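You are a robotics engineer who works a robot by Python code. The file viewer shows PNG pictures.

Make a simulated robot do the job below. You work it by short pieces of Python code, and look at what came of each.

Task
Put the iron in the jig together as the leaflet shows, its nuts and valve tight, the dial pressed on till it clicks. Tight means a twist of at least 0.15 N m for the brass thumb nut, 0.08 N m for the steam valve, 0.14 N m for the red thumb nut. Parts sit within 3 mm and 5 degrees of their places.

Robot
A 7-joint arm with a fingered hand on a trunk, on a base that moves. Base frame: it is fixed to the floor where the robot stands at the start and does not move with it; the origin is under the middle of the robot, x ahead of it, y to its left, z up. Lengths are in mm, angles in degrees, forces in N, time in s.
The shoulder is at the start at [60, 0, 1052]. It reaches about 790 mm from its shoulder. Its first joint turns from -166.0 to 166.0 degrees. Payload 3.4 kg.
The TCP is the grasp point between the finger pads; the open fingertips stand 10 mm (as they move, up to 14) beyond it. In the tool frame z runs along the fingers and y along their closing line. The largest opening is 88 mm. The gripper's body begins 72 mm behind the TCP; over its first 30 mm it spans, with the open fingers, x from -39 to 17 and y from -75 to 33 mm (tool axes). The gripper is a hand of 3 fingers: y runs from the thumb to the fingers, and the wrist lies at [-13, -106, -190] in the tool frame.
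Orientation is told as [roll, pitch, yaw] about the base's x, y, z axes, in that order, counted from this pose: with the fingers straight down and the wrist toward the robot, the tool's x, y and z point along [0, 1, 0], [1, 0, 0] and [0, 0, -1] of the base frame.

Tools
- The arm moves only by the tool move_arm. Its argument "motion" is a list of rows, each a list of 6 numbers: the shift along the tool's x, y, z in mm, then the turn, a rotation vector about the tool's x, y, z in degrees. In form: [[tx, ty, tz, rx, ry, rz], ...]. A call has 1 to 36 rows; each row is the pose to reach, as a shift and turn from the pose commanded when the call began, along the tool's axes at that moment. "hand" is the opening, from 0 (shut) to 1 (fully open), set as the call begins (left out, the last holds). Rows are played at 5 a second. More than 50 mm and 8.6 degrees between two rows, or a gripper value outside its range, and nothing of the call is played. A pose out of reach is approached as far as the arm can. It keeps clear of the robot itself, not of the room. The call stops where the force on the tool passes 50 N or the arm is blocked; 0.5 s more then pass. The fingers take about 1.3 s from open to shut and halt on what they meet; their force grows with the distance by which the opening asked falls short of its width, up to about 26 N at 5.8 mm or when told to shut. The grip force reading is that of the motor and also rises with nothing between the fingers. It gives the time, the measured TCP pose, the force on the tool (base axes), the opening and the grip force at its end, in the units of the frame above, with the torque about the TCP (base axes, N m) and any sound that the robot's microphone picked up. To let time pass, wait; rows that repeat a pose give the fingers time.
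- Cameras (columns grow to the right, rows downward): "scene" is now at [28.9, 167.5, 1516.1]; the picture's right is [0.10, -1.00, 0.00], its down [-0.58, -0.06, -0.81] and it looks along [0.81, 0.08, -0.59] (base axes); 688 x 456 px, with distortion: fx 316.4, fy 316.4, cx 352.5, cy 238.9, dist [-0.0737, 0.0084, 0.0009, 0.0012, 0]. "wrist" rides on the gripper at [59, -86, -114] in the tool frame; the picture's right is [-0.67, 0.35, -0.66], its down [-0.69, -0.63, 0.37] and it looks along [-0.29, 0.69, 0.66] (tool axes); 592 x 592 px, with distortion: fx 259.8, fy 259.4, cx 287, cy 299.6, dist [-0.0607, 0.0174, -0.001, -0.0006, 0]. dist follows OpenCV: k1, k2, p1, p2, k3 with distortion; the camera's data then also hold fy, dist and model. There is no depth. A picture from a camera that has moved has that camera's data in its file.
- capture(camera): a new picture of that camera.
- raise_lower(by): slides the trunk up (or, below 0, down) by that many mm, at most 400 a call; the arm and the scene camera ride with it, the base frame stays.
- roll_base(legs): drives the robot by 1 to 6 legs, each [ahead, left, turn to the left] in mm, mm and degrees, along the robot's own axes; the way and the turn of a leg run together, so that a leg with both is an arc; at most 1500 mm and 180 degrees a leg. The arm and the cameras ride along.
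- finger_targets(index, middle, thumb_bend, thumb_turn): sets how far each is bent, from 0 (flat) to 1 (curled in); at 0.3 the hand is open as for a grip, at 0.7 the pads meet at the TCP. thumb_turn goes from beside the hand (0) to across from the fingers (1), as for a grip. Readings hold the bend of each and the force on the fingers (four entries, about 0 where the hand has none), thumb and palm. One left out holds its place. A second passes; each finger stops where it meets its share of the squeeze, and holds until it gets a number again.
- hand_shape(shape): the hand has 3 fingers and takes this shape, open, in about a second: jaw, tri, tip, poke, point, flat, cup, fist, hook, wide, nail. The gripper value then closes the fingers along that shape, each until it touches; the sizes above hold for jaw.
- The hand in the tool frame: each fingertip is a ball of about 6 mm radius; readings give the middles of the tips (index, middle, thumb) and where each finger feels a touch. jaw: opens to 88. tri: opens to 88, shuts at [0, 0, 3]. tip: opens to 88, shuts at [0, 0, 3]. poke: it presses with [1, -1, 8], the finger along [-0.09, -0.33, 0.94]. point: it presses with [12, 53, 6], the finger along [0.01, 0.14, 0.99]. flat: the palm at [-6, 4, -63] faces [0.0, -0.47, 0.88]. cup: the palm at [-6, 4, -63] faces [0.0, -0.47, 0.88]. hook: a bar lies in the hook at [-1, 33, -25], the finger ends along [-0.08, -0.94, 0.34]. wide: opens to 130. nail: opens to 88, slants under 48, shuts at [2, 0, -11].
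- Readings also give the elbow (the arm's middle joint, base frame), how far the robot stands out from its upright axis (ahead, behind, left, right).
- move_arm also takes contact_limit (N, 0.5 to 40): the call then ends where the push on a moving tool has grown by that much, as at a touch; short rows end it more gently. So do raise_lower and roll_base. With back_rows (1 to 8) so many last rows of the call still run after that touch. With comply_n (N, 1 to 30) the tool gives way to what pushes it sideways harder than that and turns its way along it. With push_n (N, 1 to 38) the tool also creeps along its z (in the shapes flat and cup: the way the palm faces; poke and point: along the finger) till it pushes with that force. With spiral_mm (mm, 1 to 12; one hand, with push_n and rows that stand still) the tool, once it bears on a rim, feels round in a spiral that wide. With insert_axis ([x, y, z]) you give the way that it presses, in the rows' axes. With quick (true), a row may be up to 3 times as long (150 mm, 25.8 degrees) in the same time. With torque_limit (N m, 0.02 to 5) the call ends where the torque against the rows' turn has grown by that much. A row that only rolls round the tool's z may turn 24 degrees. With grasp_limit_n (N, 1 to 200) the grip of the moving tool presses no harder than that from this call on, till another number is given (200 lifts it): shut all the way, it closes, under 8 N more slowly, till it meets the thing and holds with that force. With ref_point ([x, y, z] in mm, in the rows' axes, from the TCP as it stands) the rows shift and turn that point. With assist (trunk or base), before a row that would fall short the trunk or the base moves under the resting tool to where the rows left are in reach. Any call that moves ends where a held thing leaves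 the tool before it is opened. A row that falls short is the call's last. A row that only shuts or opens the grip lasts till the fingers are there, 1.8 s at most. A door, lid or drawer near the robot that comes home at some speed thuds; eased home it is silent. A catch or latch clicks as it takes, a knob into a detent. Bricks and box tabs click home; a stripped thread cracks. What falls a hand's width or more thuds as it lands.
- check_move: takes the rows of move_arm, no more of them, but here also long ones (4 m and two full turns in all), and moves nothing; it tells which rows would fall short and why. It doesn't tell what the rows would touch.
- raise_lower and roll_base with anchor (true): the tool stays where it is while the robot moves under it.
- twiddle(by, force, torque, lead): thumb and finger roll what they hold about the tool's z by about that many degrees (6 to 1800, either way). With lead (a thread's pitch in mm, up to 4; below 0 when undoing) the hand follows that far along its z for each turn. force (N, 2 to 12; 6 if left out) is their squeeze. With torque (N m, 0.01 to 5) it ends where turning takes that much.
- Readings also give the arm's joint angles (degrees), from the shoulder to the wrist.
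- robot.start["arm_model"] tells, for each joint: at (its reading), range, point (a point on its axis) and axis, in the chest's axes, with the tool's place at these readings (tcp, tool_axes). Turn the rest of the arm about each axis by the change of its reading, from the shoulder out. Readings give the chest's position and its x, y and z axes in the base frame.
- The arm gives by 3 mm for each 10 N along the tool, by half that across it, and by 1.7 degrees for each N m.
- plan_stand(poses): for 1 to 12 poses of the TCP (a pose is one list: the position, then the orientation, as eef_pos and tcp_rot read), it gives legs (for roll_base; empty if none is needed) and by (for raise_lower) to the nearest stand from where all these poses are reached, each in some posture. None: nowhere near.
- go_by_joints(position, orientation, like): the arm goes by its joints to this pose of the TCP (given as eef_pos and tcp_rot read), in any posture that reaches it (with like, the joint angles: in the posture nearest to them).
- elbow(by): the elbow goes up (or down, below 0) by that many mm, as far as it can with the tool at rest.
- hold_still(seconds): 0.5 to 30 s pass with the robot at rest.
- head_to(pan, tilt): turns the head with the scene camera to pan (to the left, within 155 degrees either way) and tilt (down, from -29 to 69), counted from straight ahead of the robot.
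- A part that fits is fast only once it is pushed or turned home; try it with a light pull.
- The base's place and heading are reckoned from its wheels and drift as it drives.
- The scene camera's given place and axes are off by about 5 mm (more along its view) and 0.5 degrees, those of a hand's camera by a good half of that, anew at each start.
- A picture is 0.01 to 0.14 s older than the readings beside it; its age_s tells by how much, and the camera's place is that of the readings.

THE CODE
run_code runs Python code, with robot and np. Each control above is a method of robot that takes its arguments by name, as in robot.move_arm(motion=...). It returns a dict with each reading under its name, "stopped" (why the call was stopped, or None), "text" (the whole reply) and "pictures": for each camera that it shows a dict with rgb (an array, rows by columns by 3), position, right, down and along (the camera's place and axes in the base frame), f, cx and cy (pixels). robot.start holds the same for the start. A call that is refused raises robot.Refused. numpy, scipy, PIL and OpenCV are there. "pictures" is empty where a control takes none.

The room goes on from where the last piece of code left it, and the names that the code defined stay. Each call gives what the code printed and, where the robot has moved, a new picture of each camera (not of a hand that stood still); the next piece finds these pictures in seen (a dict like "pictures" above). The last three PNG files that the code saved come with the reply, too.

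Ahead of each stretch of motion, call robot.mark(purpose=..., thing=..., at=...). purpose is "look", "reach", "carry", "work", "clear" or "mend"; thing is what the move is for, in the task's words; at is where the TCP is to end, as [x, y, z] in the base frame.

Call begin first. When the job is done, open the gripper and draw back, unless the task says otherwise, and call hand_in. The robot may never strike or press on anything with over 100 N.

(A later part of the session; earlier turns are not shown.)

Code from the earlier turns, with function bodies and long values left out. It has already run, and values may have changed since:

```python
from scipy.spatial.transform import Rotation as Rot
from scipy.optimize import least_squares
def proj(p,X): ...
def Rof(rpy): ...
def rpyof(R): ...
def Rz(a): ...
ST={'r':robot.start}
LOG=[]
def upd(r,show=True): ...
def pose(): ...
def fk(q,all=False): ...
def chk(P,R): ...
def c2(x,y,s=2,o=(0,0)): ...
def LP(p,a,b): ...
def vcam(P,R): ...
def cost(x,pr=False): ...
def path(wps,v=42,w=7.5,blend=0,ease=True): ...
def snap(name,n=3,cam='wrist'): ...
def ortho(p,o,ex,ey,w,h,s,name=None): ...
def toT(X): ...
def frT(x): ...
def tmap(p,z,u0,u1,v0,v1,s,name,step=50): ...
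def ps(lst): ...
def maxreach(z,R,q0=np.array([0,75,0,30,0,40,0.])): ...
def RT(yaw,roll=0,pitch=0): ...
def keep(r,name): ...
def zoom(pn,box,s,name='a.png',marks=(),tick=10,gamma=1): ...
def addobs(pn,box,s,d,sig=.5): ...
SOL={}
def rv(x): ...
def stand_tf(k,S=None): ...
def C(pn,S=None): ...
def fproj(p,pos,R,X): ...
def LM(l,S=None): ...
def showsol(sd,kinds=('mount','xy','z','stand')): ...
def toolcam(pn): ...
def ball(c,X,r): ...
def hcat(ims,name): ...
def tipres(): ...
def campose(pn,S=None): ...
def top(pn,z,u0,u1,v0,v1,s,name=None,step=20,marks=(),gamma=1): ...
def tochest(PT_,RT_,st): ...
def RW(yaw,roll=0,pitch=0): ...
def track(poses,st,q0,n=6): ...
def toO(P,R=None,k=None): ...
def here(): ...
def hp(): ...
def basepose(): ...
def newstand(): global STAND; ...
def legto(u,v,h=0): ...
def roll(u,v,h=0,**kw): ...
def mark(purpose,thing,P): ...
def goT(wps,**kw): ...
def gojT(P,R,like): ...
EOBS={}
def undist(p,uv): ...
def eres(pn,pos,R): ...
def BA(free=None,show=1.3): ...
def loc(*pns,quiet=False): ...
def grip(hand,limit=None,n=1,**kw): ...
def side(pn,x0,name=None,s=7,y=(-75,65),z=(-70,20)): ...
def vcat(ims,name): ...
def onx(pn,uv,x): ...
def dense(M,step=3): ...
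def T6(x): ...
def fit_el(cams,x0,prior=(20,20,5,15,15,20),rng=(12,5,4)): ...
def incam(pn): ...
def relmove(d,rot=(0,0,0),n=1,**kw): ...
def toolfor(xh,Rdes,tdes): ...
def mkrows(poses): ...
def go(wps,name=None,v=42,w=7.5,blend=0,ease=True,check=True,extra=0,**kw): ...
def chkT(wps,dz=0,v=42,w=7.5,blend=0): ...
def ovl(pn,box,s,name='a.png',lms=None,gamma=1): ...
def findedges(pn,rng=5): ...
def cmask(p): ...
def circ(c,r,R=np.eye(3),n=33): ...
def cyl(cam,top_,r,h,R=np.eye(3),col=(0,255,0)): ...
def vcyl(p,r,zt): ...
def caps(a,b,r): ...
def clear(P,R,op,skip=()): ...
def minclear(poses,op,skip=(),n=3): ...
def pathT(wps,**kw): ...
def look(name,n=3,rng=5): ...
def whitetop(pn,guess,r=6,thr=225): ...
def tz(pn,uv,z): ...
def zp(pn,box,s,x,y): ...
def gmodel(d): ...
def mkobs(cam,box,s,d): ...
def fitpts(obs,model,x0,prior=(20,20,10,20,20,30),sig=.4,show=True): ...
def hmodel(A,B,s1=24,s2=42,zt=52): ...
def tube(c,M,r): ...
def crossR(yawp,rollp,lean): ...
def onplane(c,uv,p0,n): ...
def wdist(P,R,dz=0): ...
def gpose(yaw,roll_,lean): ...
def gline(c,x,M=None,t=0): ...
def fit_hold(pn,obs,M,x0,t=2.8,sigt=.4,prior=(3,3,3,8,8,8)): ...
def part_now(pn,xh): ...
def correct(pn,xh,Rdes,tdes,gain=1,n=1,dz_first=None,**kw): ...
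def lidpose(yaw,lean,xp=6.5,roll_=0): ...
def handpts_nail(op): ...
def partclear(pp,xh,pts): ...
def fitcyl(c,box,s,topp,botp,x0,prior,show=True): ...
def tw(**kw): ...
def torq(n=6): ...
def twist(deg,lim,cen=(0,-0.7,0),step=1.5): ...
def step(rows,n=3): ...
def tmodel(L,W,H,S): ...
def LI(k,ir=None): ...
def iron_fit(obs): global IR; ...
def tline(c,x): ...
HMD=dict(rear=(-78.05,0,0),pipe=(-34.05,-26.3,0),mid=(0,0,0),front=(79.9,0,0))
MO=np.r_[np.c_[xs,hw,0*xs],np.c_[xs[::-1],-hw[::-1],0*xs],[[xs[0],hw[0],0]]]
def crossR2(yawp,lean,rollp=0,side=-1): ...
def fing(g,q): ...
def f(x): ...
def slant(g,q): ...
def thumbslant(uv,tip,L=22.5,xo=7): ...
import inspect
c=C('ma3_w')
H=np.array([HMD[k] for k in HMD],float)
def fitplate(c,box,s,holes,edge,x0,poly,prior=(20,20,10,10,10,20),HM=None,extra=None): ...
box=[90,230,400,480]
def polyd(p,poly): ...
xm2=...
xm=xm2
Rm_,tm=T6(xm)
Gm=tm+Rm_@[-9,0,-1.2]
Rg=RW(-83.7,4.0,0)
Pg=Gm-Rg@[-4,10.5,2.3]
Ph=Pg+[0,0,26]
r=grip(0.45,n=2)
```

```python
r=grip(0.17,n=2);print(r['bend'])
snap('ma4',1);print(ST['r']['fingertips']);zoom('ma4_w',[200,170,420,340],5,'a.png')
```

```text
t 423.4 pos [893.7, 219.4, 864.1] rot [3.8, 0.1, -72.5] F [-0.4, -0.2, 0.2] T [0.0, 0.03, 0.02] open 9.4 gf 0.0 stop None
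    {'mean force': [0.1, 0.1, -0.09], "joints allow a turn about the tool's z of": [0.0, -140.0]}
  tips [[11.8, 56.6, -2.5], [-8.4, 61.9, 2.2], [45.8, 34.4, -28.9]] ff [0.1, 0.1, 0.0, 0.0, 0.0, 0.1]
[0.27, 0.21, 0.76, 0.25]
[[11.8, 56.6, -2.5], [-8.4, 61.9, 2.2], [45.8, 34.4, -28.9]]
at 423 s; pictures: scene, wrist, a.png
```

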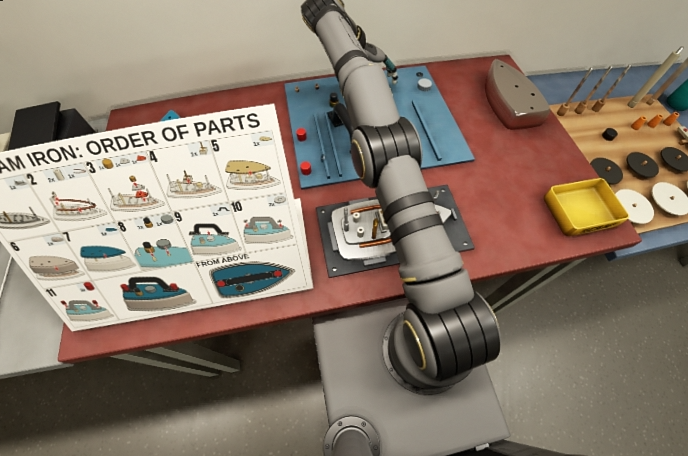

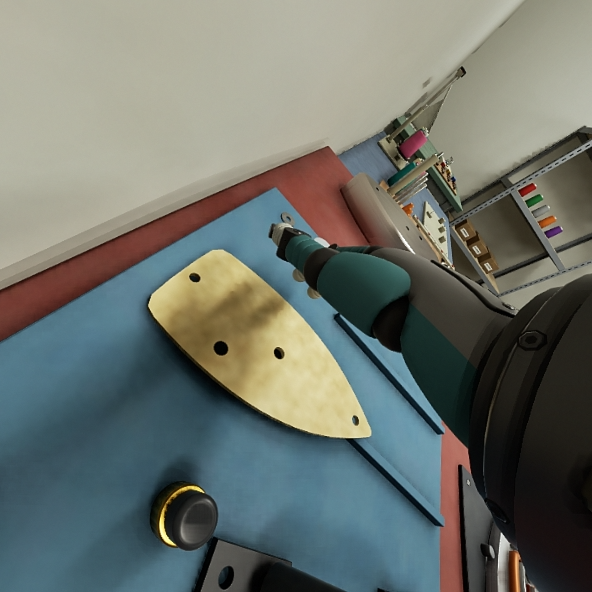

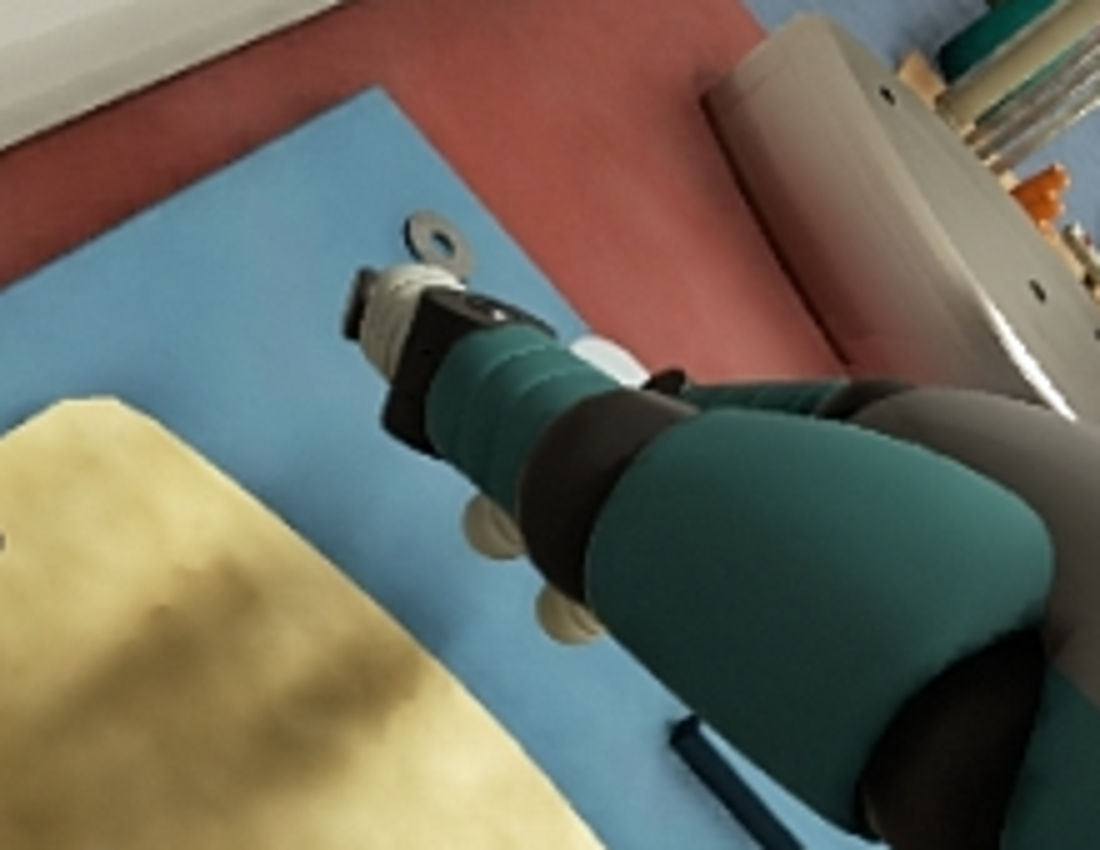

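```python
r=grip(0.115,n=2);print(r['bend'])
r=upd(robot.finger_targets(index=0.12,thumb_bend=0.33,thumb_turn=1.0));print(r['fingertips'],r['bend'])
r=upd(robot.hold_still(seconds=1.5));print(r['fingertips'],r['bend'])
P,R=look('ma5');print(ST['r']['fingertips']);zoom('ma5_w',[130,190,430,450],4,'a.png')
```

```text
t 424.3 pos [893.7, 219.4, 864.1] rot [3.8, 0.1, -72.5] F [0.5, 0.2, -1.1] T [0.0, -0.02, 0.01] open 7.2 gf 0.1 stop None
    {'mean force': [0.07, -0.17, -0.08], "joints allow a turn about the tool's z of": [0.0, -140.0]}
  tips [[11.9, 53.0, -1.9], [-7.8, 60.3, 4.0], [45.4, 34.4, -29.7]] ff [0.0, 0.0, 0.1, 0.1, 0.0, 0.0]
[0.29, 0.23, 0.76, 0.24]
t 425.7 pos [893.7, 219.4, 864.1] rot [3.8, 0.1, -72.5] F [-0.3, 0.0, 0.5] T [-0.02, -0.02, 0.01] open 105.7 gf 0.0 stop None
    {'mean force': [0.1, 0.06, -0.14]}
[[8.3, 70.1, -8.9], [-8.9, 58.2, 3.7], [54.6, -41.4, -11.9]] [0.12, 0.23, 0.32, 0.52]
t 427.2 pos [893.7, 219.4, 864.1] rot [3.8, 0.1, -72.5] F [-0.4, -0.3, -0.1] T [-0.03, 0.02, -0.03] open 103.1 gf 0.1 stop None
    {'mean force': [-0.16, 0.01, 0.0]}
[[8.3, 70.1, -8.9], [-8.9, 58.2, 3.7], [0.5, -48.5, 2.5]] [0.12, 0.23, 0.33, 0.99]
  cam says [ 493.81 -103.13  865.07] [  3.78   0.22 -83.94] ['pBC', 'pCD', 'mBC', 'mCD', 'mDA']
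[[8.3, 70.1, -8.9], [-8.9, 58.2, 3.7], [0.5, -48.5, 2.5]]
at 427 s; pictures: scene, wrist, a.png
```

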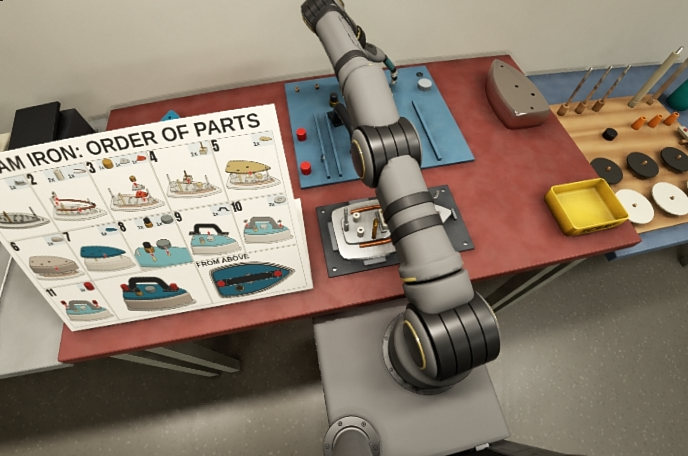

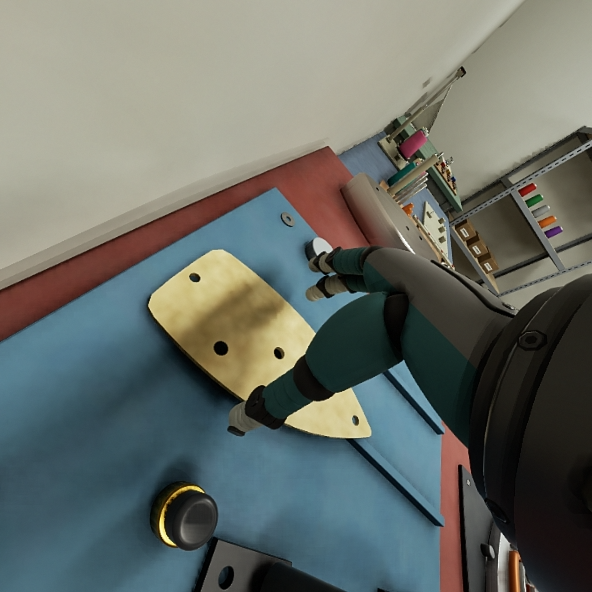

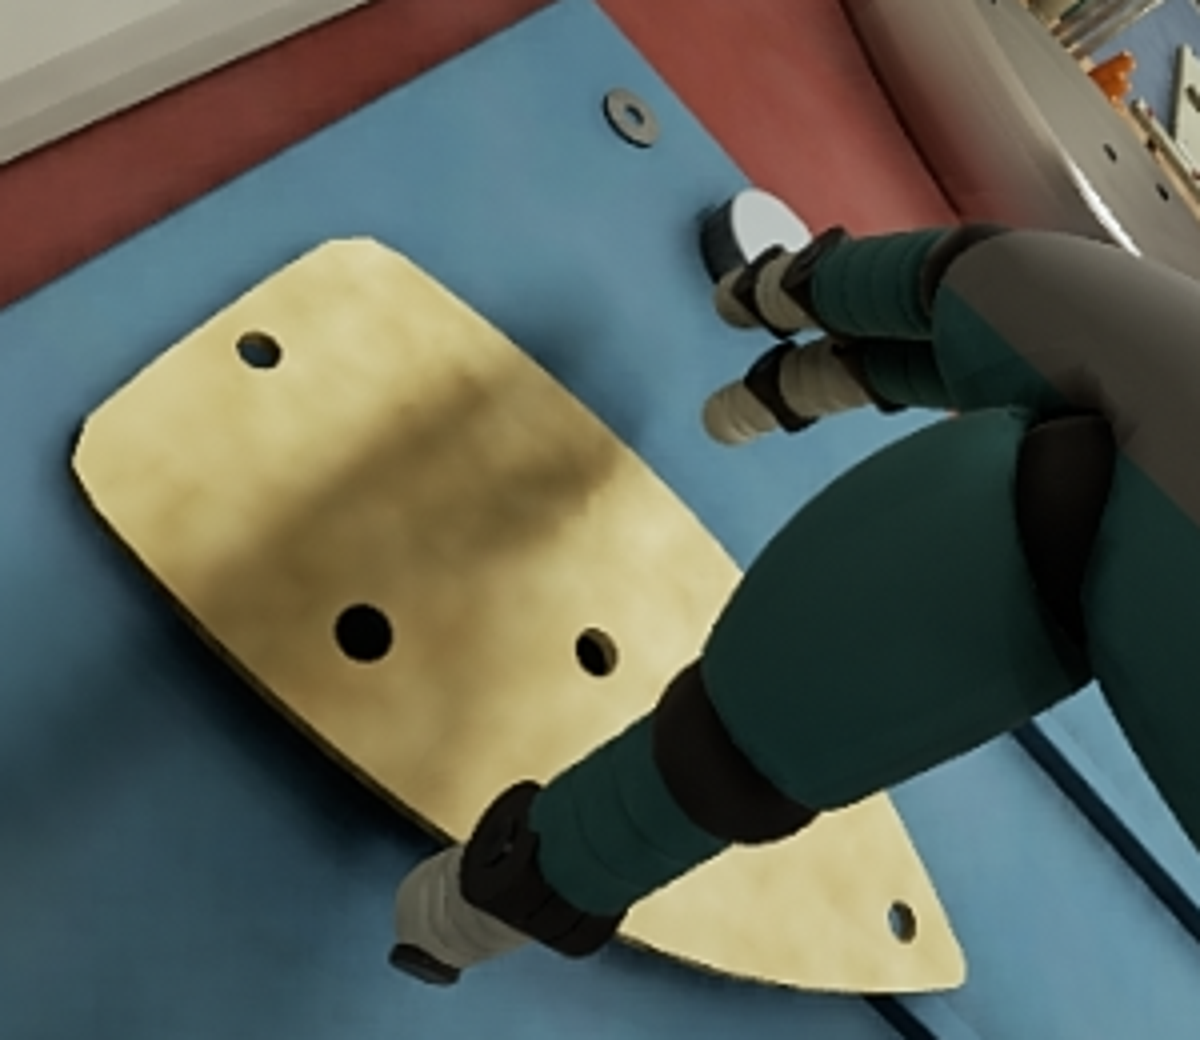

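```python
box=[130,190,430,450];c=C('ma5_w');ct=toolcam('ma5_w')
for nm,uv in (('tip',(732,413)),('dip',(775,385)),('pip',(880,375))): print(nm,onplane(ct,np.array(c2(*uv,4,box)),np.array([-8.9,0,0]),np.array([1.,0,0])).round(1))
xm=fitplate(c,box,4,{'rear':(259,350),'pipe':(364,632),'mid':(596,652),'front':(902,921)},[(350,238),(480,315),(620,440),(735,565),(76,440),(800,990),(965,975),(915,850)],xm,MO,prior=(3,3,2,1,1,3))
Rm_,tm=T6(xm);Pt,Rt=incam('ma5_w')
def tipsin(P,R,Rp,tp): return np.array([Rp.T@(P+R@np.array(t)-tp) for t in ST['r']['fingertips']]).round(1)
tipm=np.array(ST['r']['fingertips'][1]);tipt=np.array([0.5,-37,4.5])
L=Rt@(tipm-tipt);print('L in mica',(Rm_.T@L).round(1))
dyaw=-np.degrees(np.arctan2(-(Rm_.T@L)[0],(Rm_.T@L)[1]));print(dyaw)
Rg=Rz(dyaw)@Rt;Pg=tm+Rm_@[-9.5,43.1+6+2.5,-3.0]-Rg@tipm
print(Pg,(Pg+Rg@tipm),Pg+Rg@tipt,tipsin(Pg,Rg,Rm_,tm),Pg-Pt)
```

```text
tip [-8.9 63.4  6.3]
dip [-8.9 65.7 -4.3]
pip [ -8.9  49.5 -32.8]
plate [ 482.08 -116.59  839.29   -0.25   -4.3   181.29] res [-0.6 -0.2  0.1 -0.3  0.2  0.5 -0.2  0.4  0.   0.4 -0.2 -0.1  0.6  1.4 -0.2 -0. ] sd [0.15 0.28 0.37 0.52 0.25 0.2 ]
L in mica [ 1.5 95.7  0.1]
0.8769859087386275
[ 494.02 -109.15  839.87] [ 492.47 -167.95  835.36] [490.33 -72.31 835.56] [[-25.9  61.8  12. ]
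 [ -9.5  51.6  -3. ]
 [ -8.1 -55.5  -1.3]] [  0.21  -6.02 -25.2 ]
at 427 s; pictures: none, as the robot has not moved
```

```python
P0,R0=here();d=Pg-Pt;Rn=Rz(dyaw)@R0
r=goT([(P0+d+[0,0,14],Rn),(P0+d+[0,0,1.0],Rn)],contact_limit=3)
Pt,Rt=look('ma6');print(tipsin(Pt,Rt,Rm_,tm),(Pt+Rt@tipm).round(1),r.get('touch'));zoom('ma6_w',[100,190,420,470],4,'a.png')
```

```text
t 430.9 pos [899.6, 216.0, 848.7] rot [0.0, -0.2, 12.2] F [-0.2, 0.1, 0.3] T [-0.03, 0.06, 0.02] open 103.5 gf 0.4 stop stopped in row 13: the force on the tool changed by as much as was asked; the commanded pose now lies on the row's line, as far along as the tool got
    {'touch': [None, None, [-0.1, -49.0, 6.8]], "joints allow a turn about the tool's z of": [70.0, -50.0], 'stopped in row 13': "the force on the tool changed by as much as was asked; the commanded pose now lies on the row's line, as far along as the tool got"}
  T: [ 497.7 -107.9  848.7] yaw 0.8 roll 0.0 pitch -0.2 q [25, 42, 31, 71, -26, 36, 8] chest z 921.7
  cam says [ 504.77 -130.88  849.48] [-0.97  1.66 42.74] []
[[-77.7  56.   26.4]
 [-58.8  60.5  11.6]
 [ 13.7 -17.2   7.5]] [ 542.9 -175.8  846.2] [None, None, [-0.1, -49.0, 6.8]]
at 431 s; pictures: scene, wrist, a.png
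```

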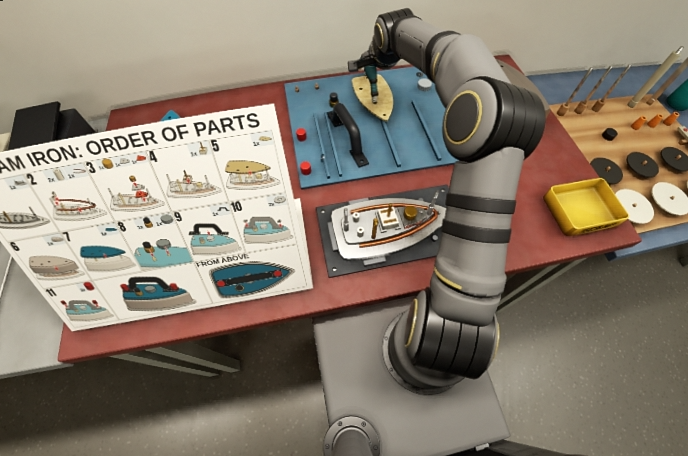

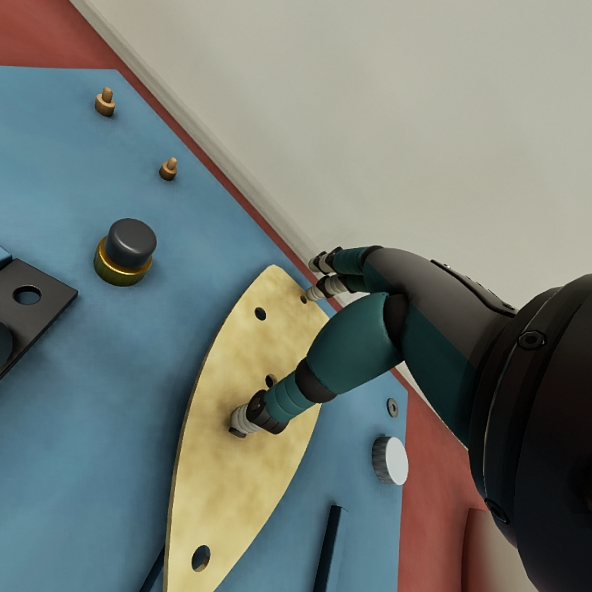

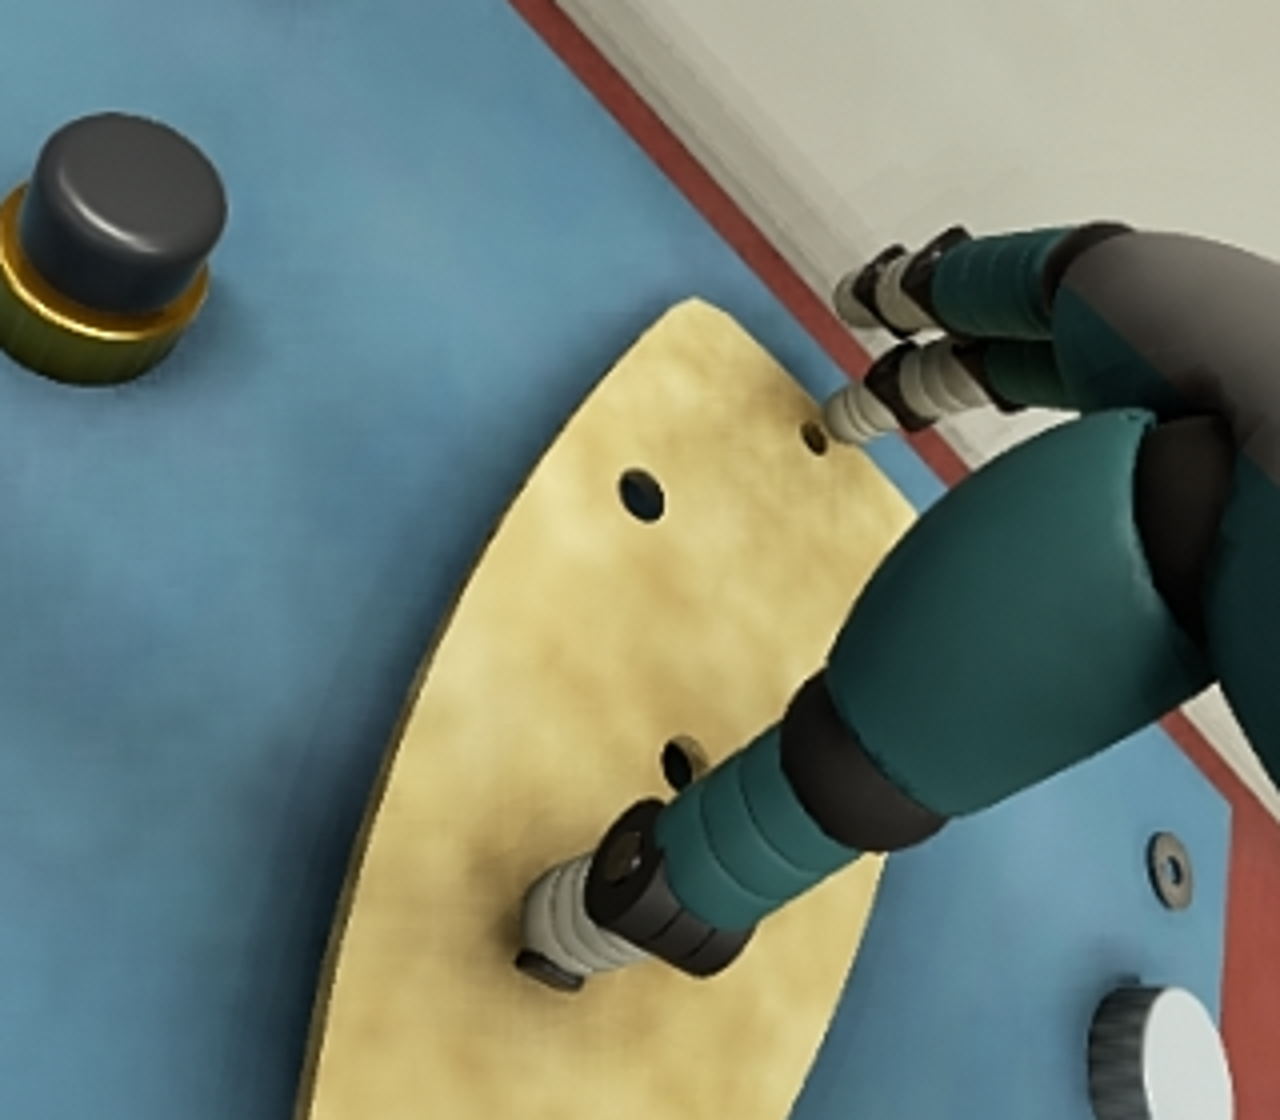

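```python
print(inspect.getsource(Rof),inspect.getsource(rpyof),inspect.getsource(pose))
R0=np.array([[0,1,0],[1,0,0],[0,0,-1.]])
EOBS.pop('ma6_w',None);SOL.pop(('noise','ma6_w'),None)
hp()
Pt,Rt=look('ma7')
# which globals do my helpers rely on?
import dis,types,builtins
used=set()
def names(co):
    for i in dis.get_instructions(co):
        if i.opname=='LOAD_GLOBAL': yield i.argval
    for k in co.co_consts:
        if isinstance(k,types.CodeType): yield from names(k)
for k,v in list(globals().items()):
    if isinstance(v,types.FunctionType) and v.__globals__ is globals(): used|=set(names(v.__code__))
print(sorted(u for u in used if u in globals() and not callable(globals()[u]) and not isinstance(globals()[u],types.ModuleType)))
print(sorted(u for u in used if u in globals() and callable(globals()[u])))
```

```text
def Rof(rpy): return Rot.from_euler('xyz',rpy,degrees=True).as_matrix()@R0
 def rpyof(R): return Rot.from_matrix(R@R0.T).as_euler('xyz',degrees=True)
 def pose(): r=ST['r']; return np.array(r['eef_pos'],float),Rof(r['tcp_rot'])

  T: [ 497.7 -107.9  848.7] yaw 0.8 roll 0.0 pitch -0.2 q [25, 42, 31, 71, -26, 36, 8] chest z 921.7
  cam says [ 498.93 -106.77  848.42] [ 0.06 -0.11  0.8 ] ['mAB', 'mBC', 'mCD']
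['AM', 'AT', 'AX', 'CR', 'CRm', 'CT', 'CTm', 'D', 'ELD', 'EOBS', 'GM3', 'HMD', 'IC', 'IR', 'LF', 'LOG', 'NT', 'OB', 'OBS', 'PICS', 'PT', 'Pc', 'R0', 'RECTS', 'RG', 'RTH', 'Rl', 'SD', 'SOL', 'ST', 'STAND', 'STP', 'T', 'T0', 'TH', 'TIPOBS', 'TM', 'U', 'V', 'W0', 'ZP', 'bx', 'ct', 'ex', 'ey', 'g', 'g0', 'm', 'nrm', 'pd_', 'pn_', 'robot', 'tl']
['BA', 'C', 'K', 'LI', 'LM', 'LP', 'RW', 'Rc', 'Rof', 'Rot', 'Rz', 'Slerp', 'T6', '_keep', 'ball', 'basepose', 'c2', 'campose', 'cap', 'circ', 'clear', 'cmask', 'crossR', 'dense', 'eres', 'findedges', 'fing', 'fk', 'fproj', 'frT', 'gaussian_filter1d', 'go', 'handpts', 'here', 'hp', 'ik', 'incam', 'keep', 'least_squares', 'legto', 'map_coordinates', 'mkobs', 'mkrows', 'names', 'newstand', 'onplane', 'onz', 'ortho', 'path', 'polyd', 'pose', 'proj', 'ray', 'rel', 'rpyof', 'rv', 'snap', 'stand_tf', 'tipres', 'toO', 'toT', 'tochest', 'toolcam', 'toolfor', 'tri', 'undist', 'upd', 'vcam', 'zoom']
at 431 s; pictures: none, as the robot has not moved
```

```python
_R0=R0.copy()
def goT(wps,maxrot=12,**kw):
    assert np.allclose(R0,_R0)
    if isinstance(wps,tuple): wps=[wps]
    a_=max(np.degrees(Rot.from_matrix(R_@here()[1].T).magnitude()) for _,R_ in wps)
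    assert a_<=maxrot,('turn',a_)
    r=go([toO(P,R) for P,R in wps],**kw);hp();return r
box=[100,190,420,592];c=C('ma7_w')
Rm_,tm=T6(xm)
zoom('ma7_w',[130,240,370,592],3,'b.png',[(proj(c,MO@Rm_.T+tm),(255,0,0),'l'),(proj(c,np.array(list(HMD.values()),float)@Rm_.T+tm),(0,255,0))])
Pn,Rn=here();print(Pg,rpyof(Rg))
wp=[(Pn+[0,0,13],Rn),(Pg+[0,0,22],Rg)]
print(chkT(wp,blend=6),minclear(pathT(wp,blend=6),100,skip=('mica',)))
mark('mend','mica shield',Pg)
r=goT(wp,maxrot=90,blend=6)
Pt,Rt=look('ma8');print(tipsin(Pt,Rt,Rm_,tm),ST['r']['fingertips']);zoom('ma8_w',[130,190,430,450],4,'a.png')
```

```text
[ 494.02 -109.15  839.87] [  3.78   0.22 -83.06]
every row is in reach [('valve', 22.5), ('h3', 54.6), ('handle', 60.5)]
t 434.2 pos [897.7, 215.5, 858.6] rot [3.9, 0.1, -72.1] F [-0.8, 0.2, 0.7] T [0.0, 0.04, -0.02] open 102.4 gf 0.0 stop None
    {"joints allow a turn about the tool's z of": [0.0, -140.0]}
  T: [ 495.8 -108.1  858.6] yaw -83.5 roll 3.9 pitch 0.1 q [-7, 64, -3, 24, -34, 88, 91] chest z 921.8
  cam says [ 495.61 -106.96  860.06] [  3.69   0.18 -83.41] ['pBC', 'mBC', 'mCD', 'mDA']
[[-25.6  59.7  32.2]
 [ -9.3  49.3  17.3]
 [ -8.4 -56.5  19.7]] [[8.3, 70.1, -8.9], [-8.9, 58.2, 3.7], [0.4, -47.2, 1.7]]
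at 434 s; pictures: scene, wrist, b.png, a.png
```

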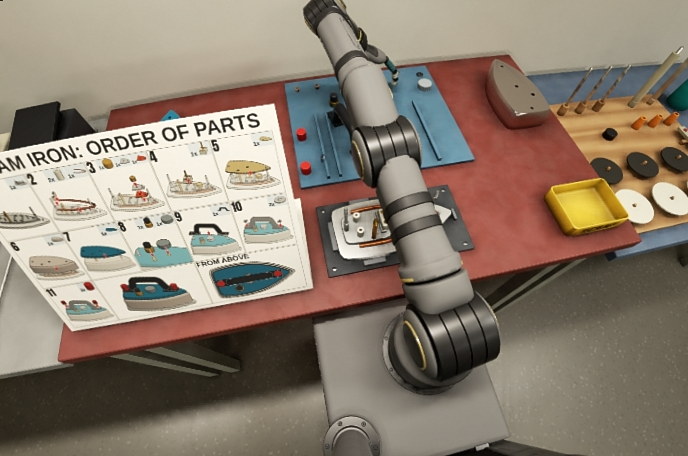

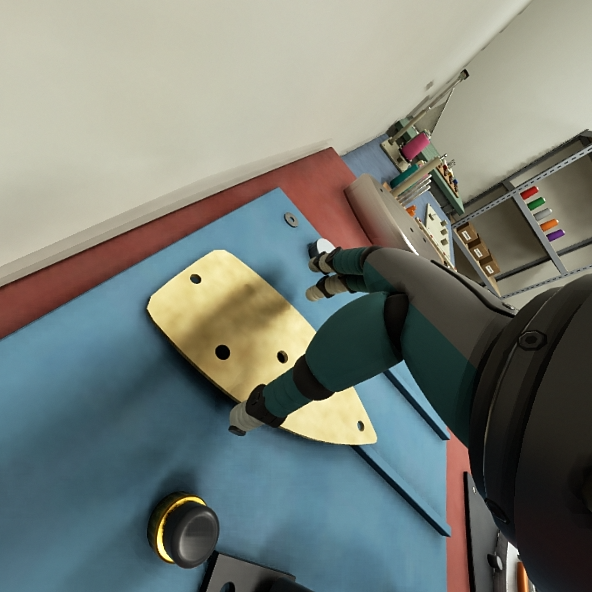

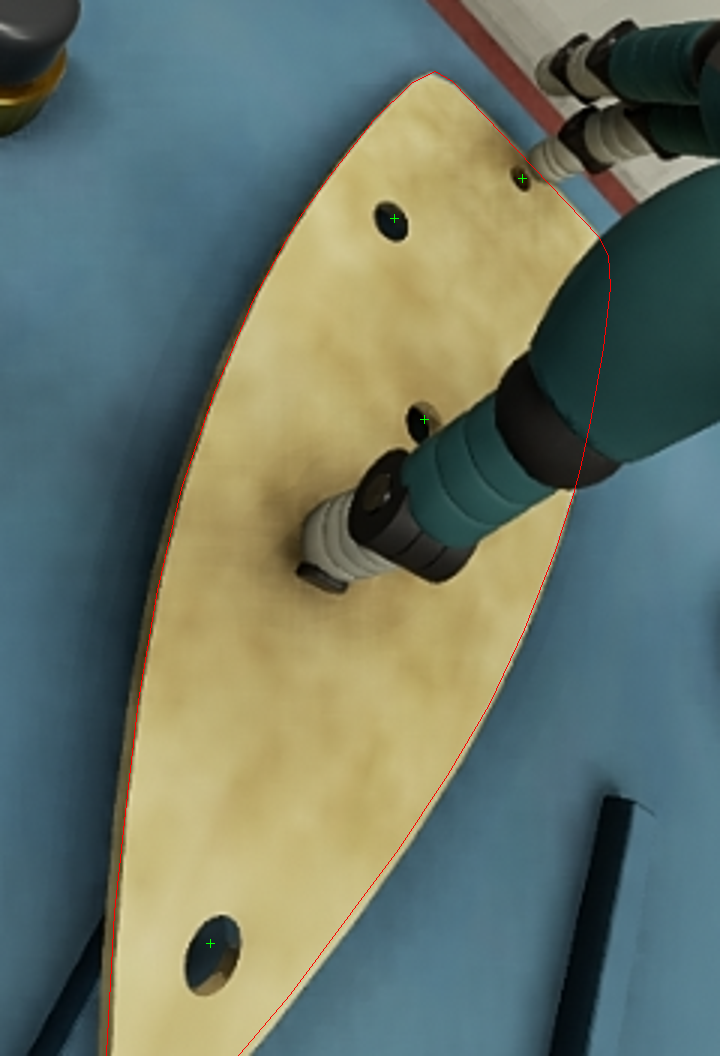

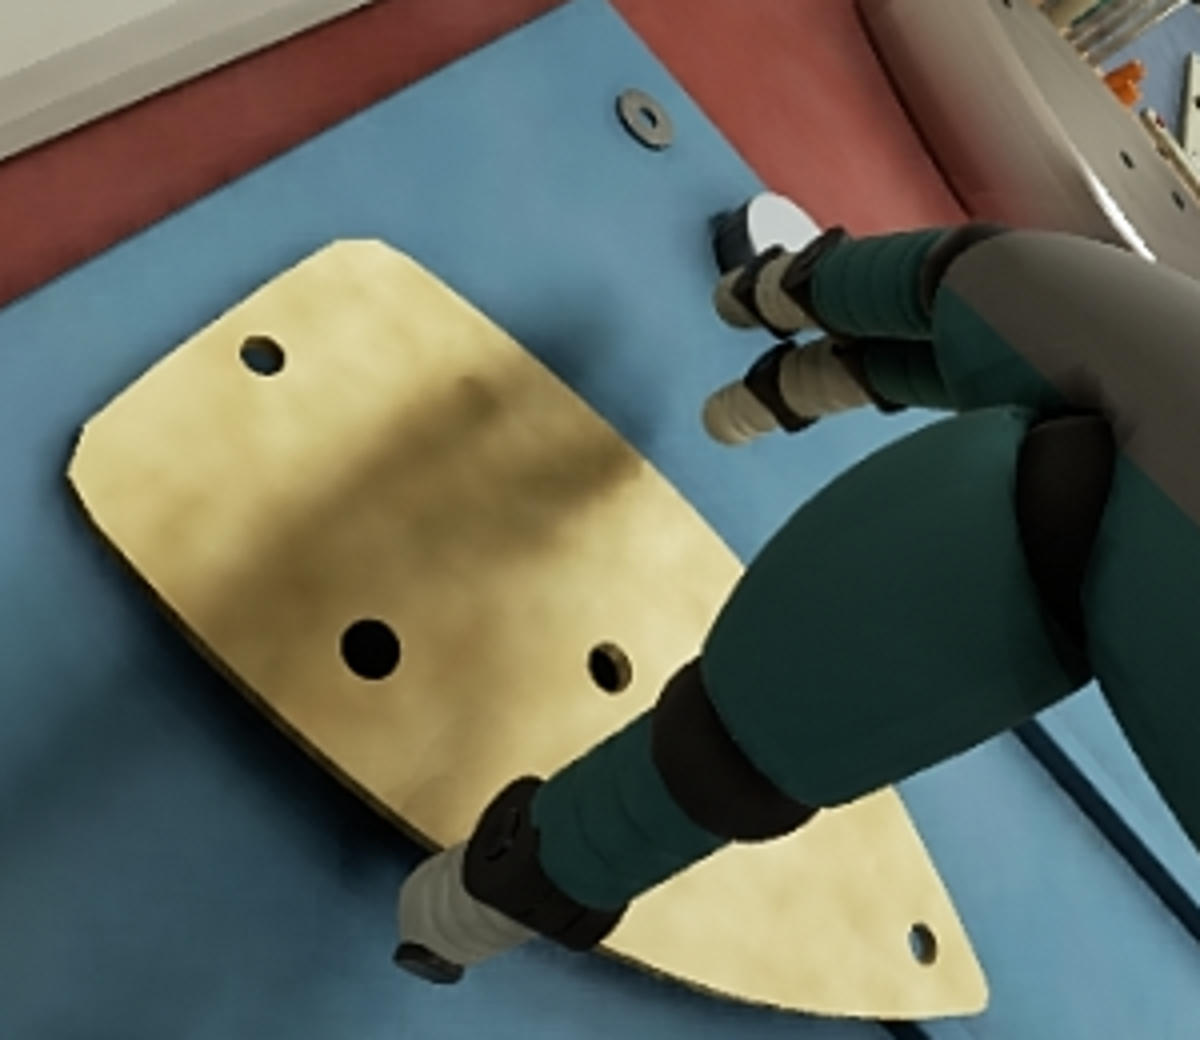

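```python
box=[130,190,430,450];c=C('ma8_w')
xm=fitplate(c,box,4,{'rear':(262,356),'pipe':(370,649),'mid':(610,667),'front':(923,943)},[(355,240),(480,313),(620,437),(740,563),(72,452),(830,1018),(988,1000),(925,848)],xm,MO,prior=(3,3,2,1,1,3))
Rm_,tm=T6(xm);Pt,Rt=incam('ma8_w')
L=Rt@(tipm-tipt);dyaw=np.degrees(np.arctan2((Rm_.T@L)[0],(Rm_.T@L)[1]));print(dyaw)
Rg=Rz(dyaw)@Rt;Pg=tm+Rm_@[-9.5,43.1+6+2.5,-3.0]-Rg@tipm
d=Pg-Pt;print(d)
Pn,Rn=here();Rn=Rz(dyaw)@Rn
r=goT([(Pn+d+[0,0,13],Rn),(Pn+d+[0,0,0.5],Rn)],contact_limit=3)
Pt,Rt=look('ma9');print(tipsin(Pt,Rt,Rm_,tm),(Pt+Rt@tipm).round(1),r.get('touch'));zoom('ma9_w',[100,190,420,470],4,'a.png')
```

```text
plate [ 482.17 -116.73  839.1    -0.04   -4.45  181.74] res [-0.7 -0.1  0.4 -0.4 -0.2  0.8  0.   0.5  0.1  0.1 -0.6 -0.1  0.4  1.6  0.   0. ] sd [0.15 0.27 0.35 0.51 0.24 0.2 ]
0.8037469934458706
[ -1.55  -2.25 -20.28]
t 435.6 pos [896.7, 212.7, 841.1] rot [3.7, 0.1, -71.5] F [0.4, 0.6, 0.1] T [-0.01, 0.01, 0.01] open 102.4 gf 0.1 stop None
    {"joints allow a turn about the tool's z of": [0.0, -140.0]}
  T: [ 494.2 -110.6  841.1] yaw -82.9 roll 3.7 pitch 0.1 q [-8, 61, -4, 33, -34, 83, 94] chest z 921.8
  cam says [ 494.55 -109.16  840.6 ] [  3.67   0.17 -82.85] ['pBC', 'mBC', 'mCD', 'mDA']
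[[-26.   61.9  12.8]
 [ -9.7  51.6  -2.2]
 [ -8.6 -54.2   0.6]] [ 493.2 -168.   836.2] None
at 436 s; pictures: scene, wrist, a.png
```

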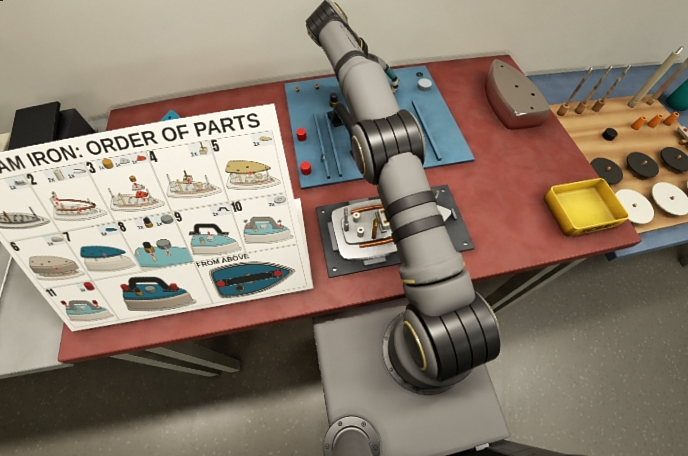

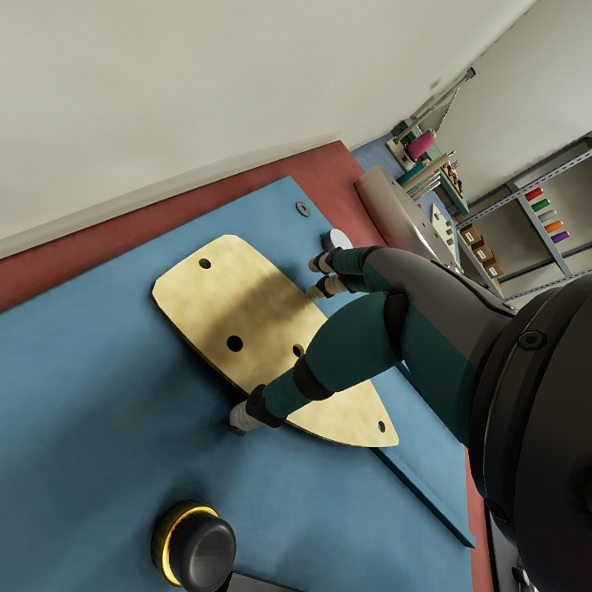

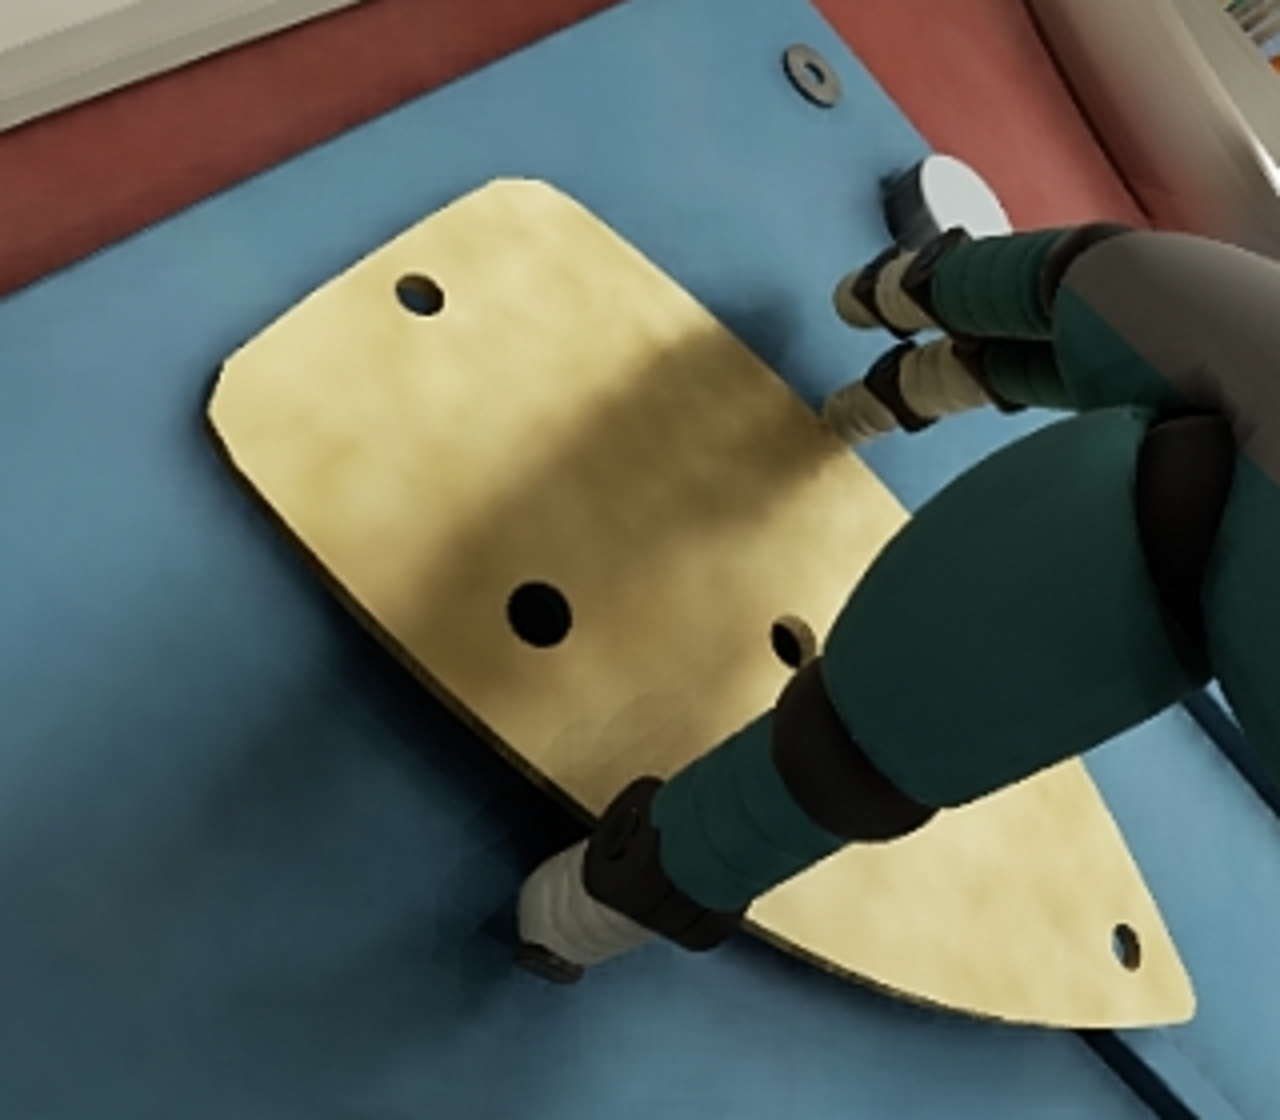

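```python
r=relmove([0,1.2,-1.5],n=1,extra=1,grasp_limit_n=5)
r=upd(robot.finger_targets(thumb_bend=0.47));print(r['fingertips'],r['bend'],r['finger forces'])
r=upd(robot.hold_still(seconds=0.5));print(r['fingertips'],r['bend'],r['finger forces'])
Pt,Rt=look('ma10');print(tipsin(Pt,Rt,Rm_,tm),(Pt+Rt@tipm).round(1),r.get('touch'));zoom('ma10_w',[100,190,420,470],4,'a.png')
```

```text
t 436.6 pos [896.6, 213.8, 839.2] rot [3.7, 0.1, -71.5] F [0.0, -0.2, -0.3] T [-0.01, 0.0, 0.01] open 103.3 gf 0.2 stop None
    {"joints allow a turn about the tool's z of": [0.0, -140.0]}
  T: [ 494.4 -109.5  839.2] yaw -82.9 roll 3.7 pitch 0.1 q [-8, 61, -4, 33, -34, 83, 94] chest z 921.8
t 437.7 pos [896.6, 213.8, 839.3] rot [3.7, 0.1, -71.5] F [0.4, -0.4, 0.7] T [-0.01, 0.01, 0.02] open 105.1 gf 0.1 stop None
    {'mean force': [0.04, 0.06, -0.1]}
[[8.3, 70.1, -8.9], [-8.9, 58.2, 3.7], [-3.6, -49.7, 1.1]] [0.12, 0.23, 0.34, 1.0] [0.0, 0.1, 0.0, 0.0, 0.1, 0.1]
t 438.2 pos [896.6, 213.8, 839.3] rot [3.7, 0.1, -71.5] F [-0.2, -0.6, 0.2] T [-0.01, 0.01, 0.0] open 104.7 gf 0.0 stop None
    {'mean force': [-0.04, 0.08, 0.31]}
[[8.3, 70.1, -8.9], [-8.9, 58.2, 3.7], [-2.2, -49.4, 0.8]] [0.12, 0.23, 0.34, 1.0] [0.0, 0.1, 0.0, 0.0, 0.0, 0.0]
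  cam says [ 494.89 -108.26  838.99] [  3.65   0.18 -82.86] ['pBC', 'mBC', 'mCD', 'mDA']
[[-26.5  61.   11.2]
 [-10.2  50.7  -3.7]
 [ -6.2 -57.1  -0.4]] [ 493.5 -167.1  834.5] None
at 438 s; pictures: scene, wrist, a.png
```

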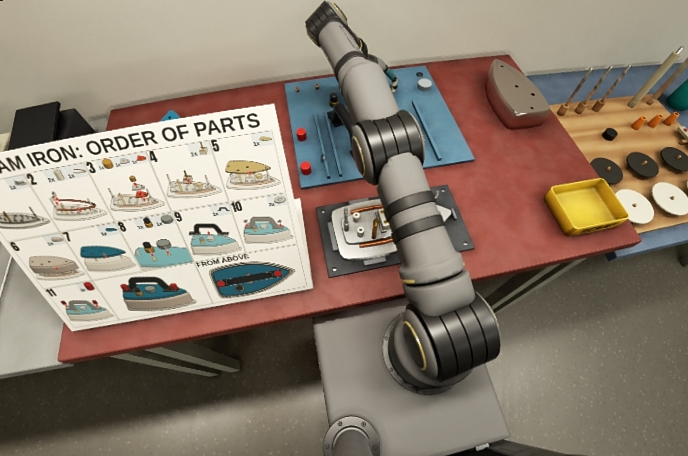

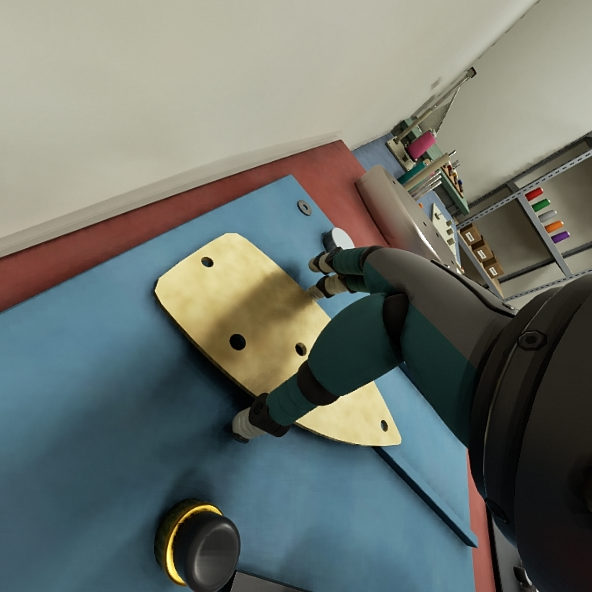

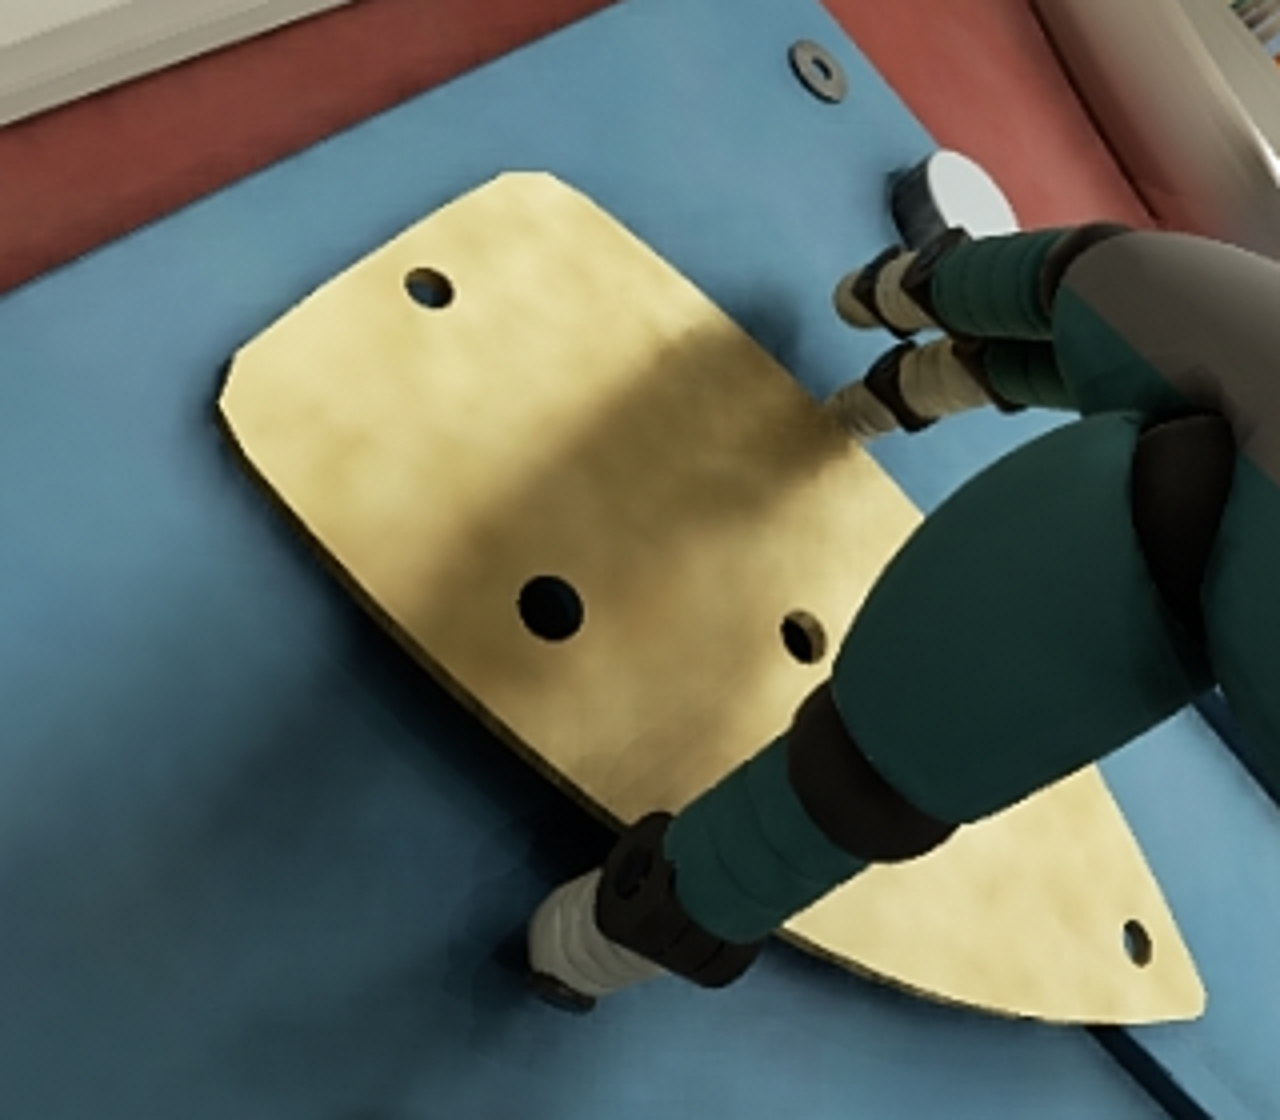

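```python
print(LOG[-2]['text']);rr=robot.capture(camera='wrist');print(rr['text'])
```

```text
time: 437.7
eef_pos: [896.6, 213.8, 839.3]
tcp_rot: [3.7, 0.1, -71.5]
contact_force: [0.4, -0.4, 0.7]
mean force: [0.04, 0.06, -0.1]
ft_torque: [-0.01, 0.01, 0.02]
opening: 105.1
grasp_force: 0.1
shape: fingers
bend: [0.12, 0.23, 0.34, 1.0]
finger forces: [0.0, 0.1, 0.0, 0.0, 0.1, 0.1]
fingertips: [[8.3, 70.1, -8.9], [-8.9, 58.2, 3.7], [-3.6, -49.7, 1.1]]
joint angles: [-7.7, 61.3, -3.5, 33.1, -34.0, 82.7, 93.7]
elbow: [543.4, 211.6, 1015.4]
trunk travel left (down, up): [-395.0, 195.0]
robot x, y, heading: [251.8, 121.3, 11.6]
stands out: [706.0, 278.0, 263.0, 276.0]
chest position: [250.2, 122.2, 921.8]
chest axes: [[0.9802, 0.1981, -0.0002], [-0.1981, 0.9802, -0.0006], [0.0001, 0.0007, 1.0]]
head pan, tilt: [-11.9, 62.1]
taken
at 438 s; pictures: none, as the robot has not moved
```

```python
def ft(**kw):
    r=upd(robot.finger_targets(**kw));print('  ',r['fingertips'],r['bend'],r['finger forces']);return r
def hs(s=0.5):
    r=upd(robot.hold_still(seconds=s));print('  ',r['fingertips'],r['bend'],r['finger forces']);return r
r=ft(thumb_bend=0.47,thumb_turn=1.0)
r=hs(0.5)
```

```text
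t 439.2 pos [896.6, 213.8, 839.3] rot [3.7, 0.1, -71.5] F [0.0, 0.9, 0.8] T [0.03, -0.01, 0.03] open 106.1 gf 0.1 stop None
    {'mean force': [-0.02, -0.16, -0.22]}
   [[8.3, 70.1, -8.9], [-8.9, 58.2, 3.7], [-2.5, -50.8, 0.1]] [0.12, 0.23, 0.34, 1.0] [0.0, 0.0, 0.0, 0.1, 0.0, 0.0]
t 439.7 pos [896.6, 213.8, 839.3] rot [3.7, 0.1, -71.5] F [0.2, 0.5, -0.2] T [0.0, 0.0, -0.02] open 106.0 gf 0.0 stop None
    {'mean force': [0.07, -0.03, -0.15]}
   [[8.3, 70.1, -8.9], [-8.9, 58.2, 3.7], [-2.5, -50.8, 0.1]] [0.12, 0.23, 0.34, 1.0] [0.0, 0.0, 0.1, 0.0, 0.1, 0.0]
at 440 s; pictures: scene, wrist
```

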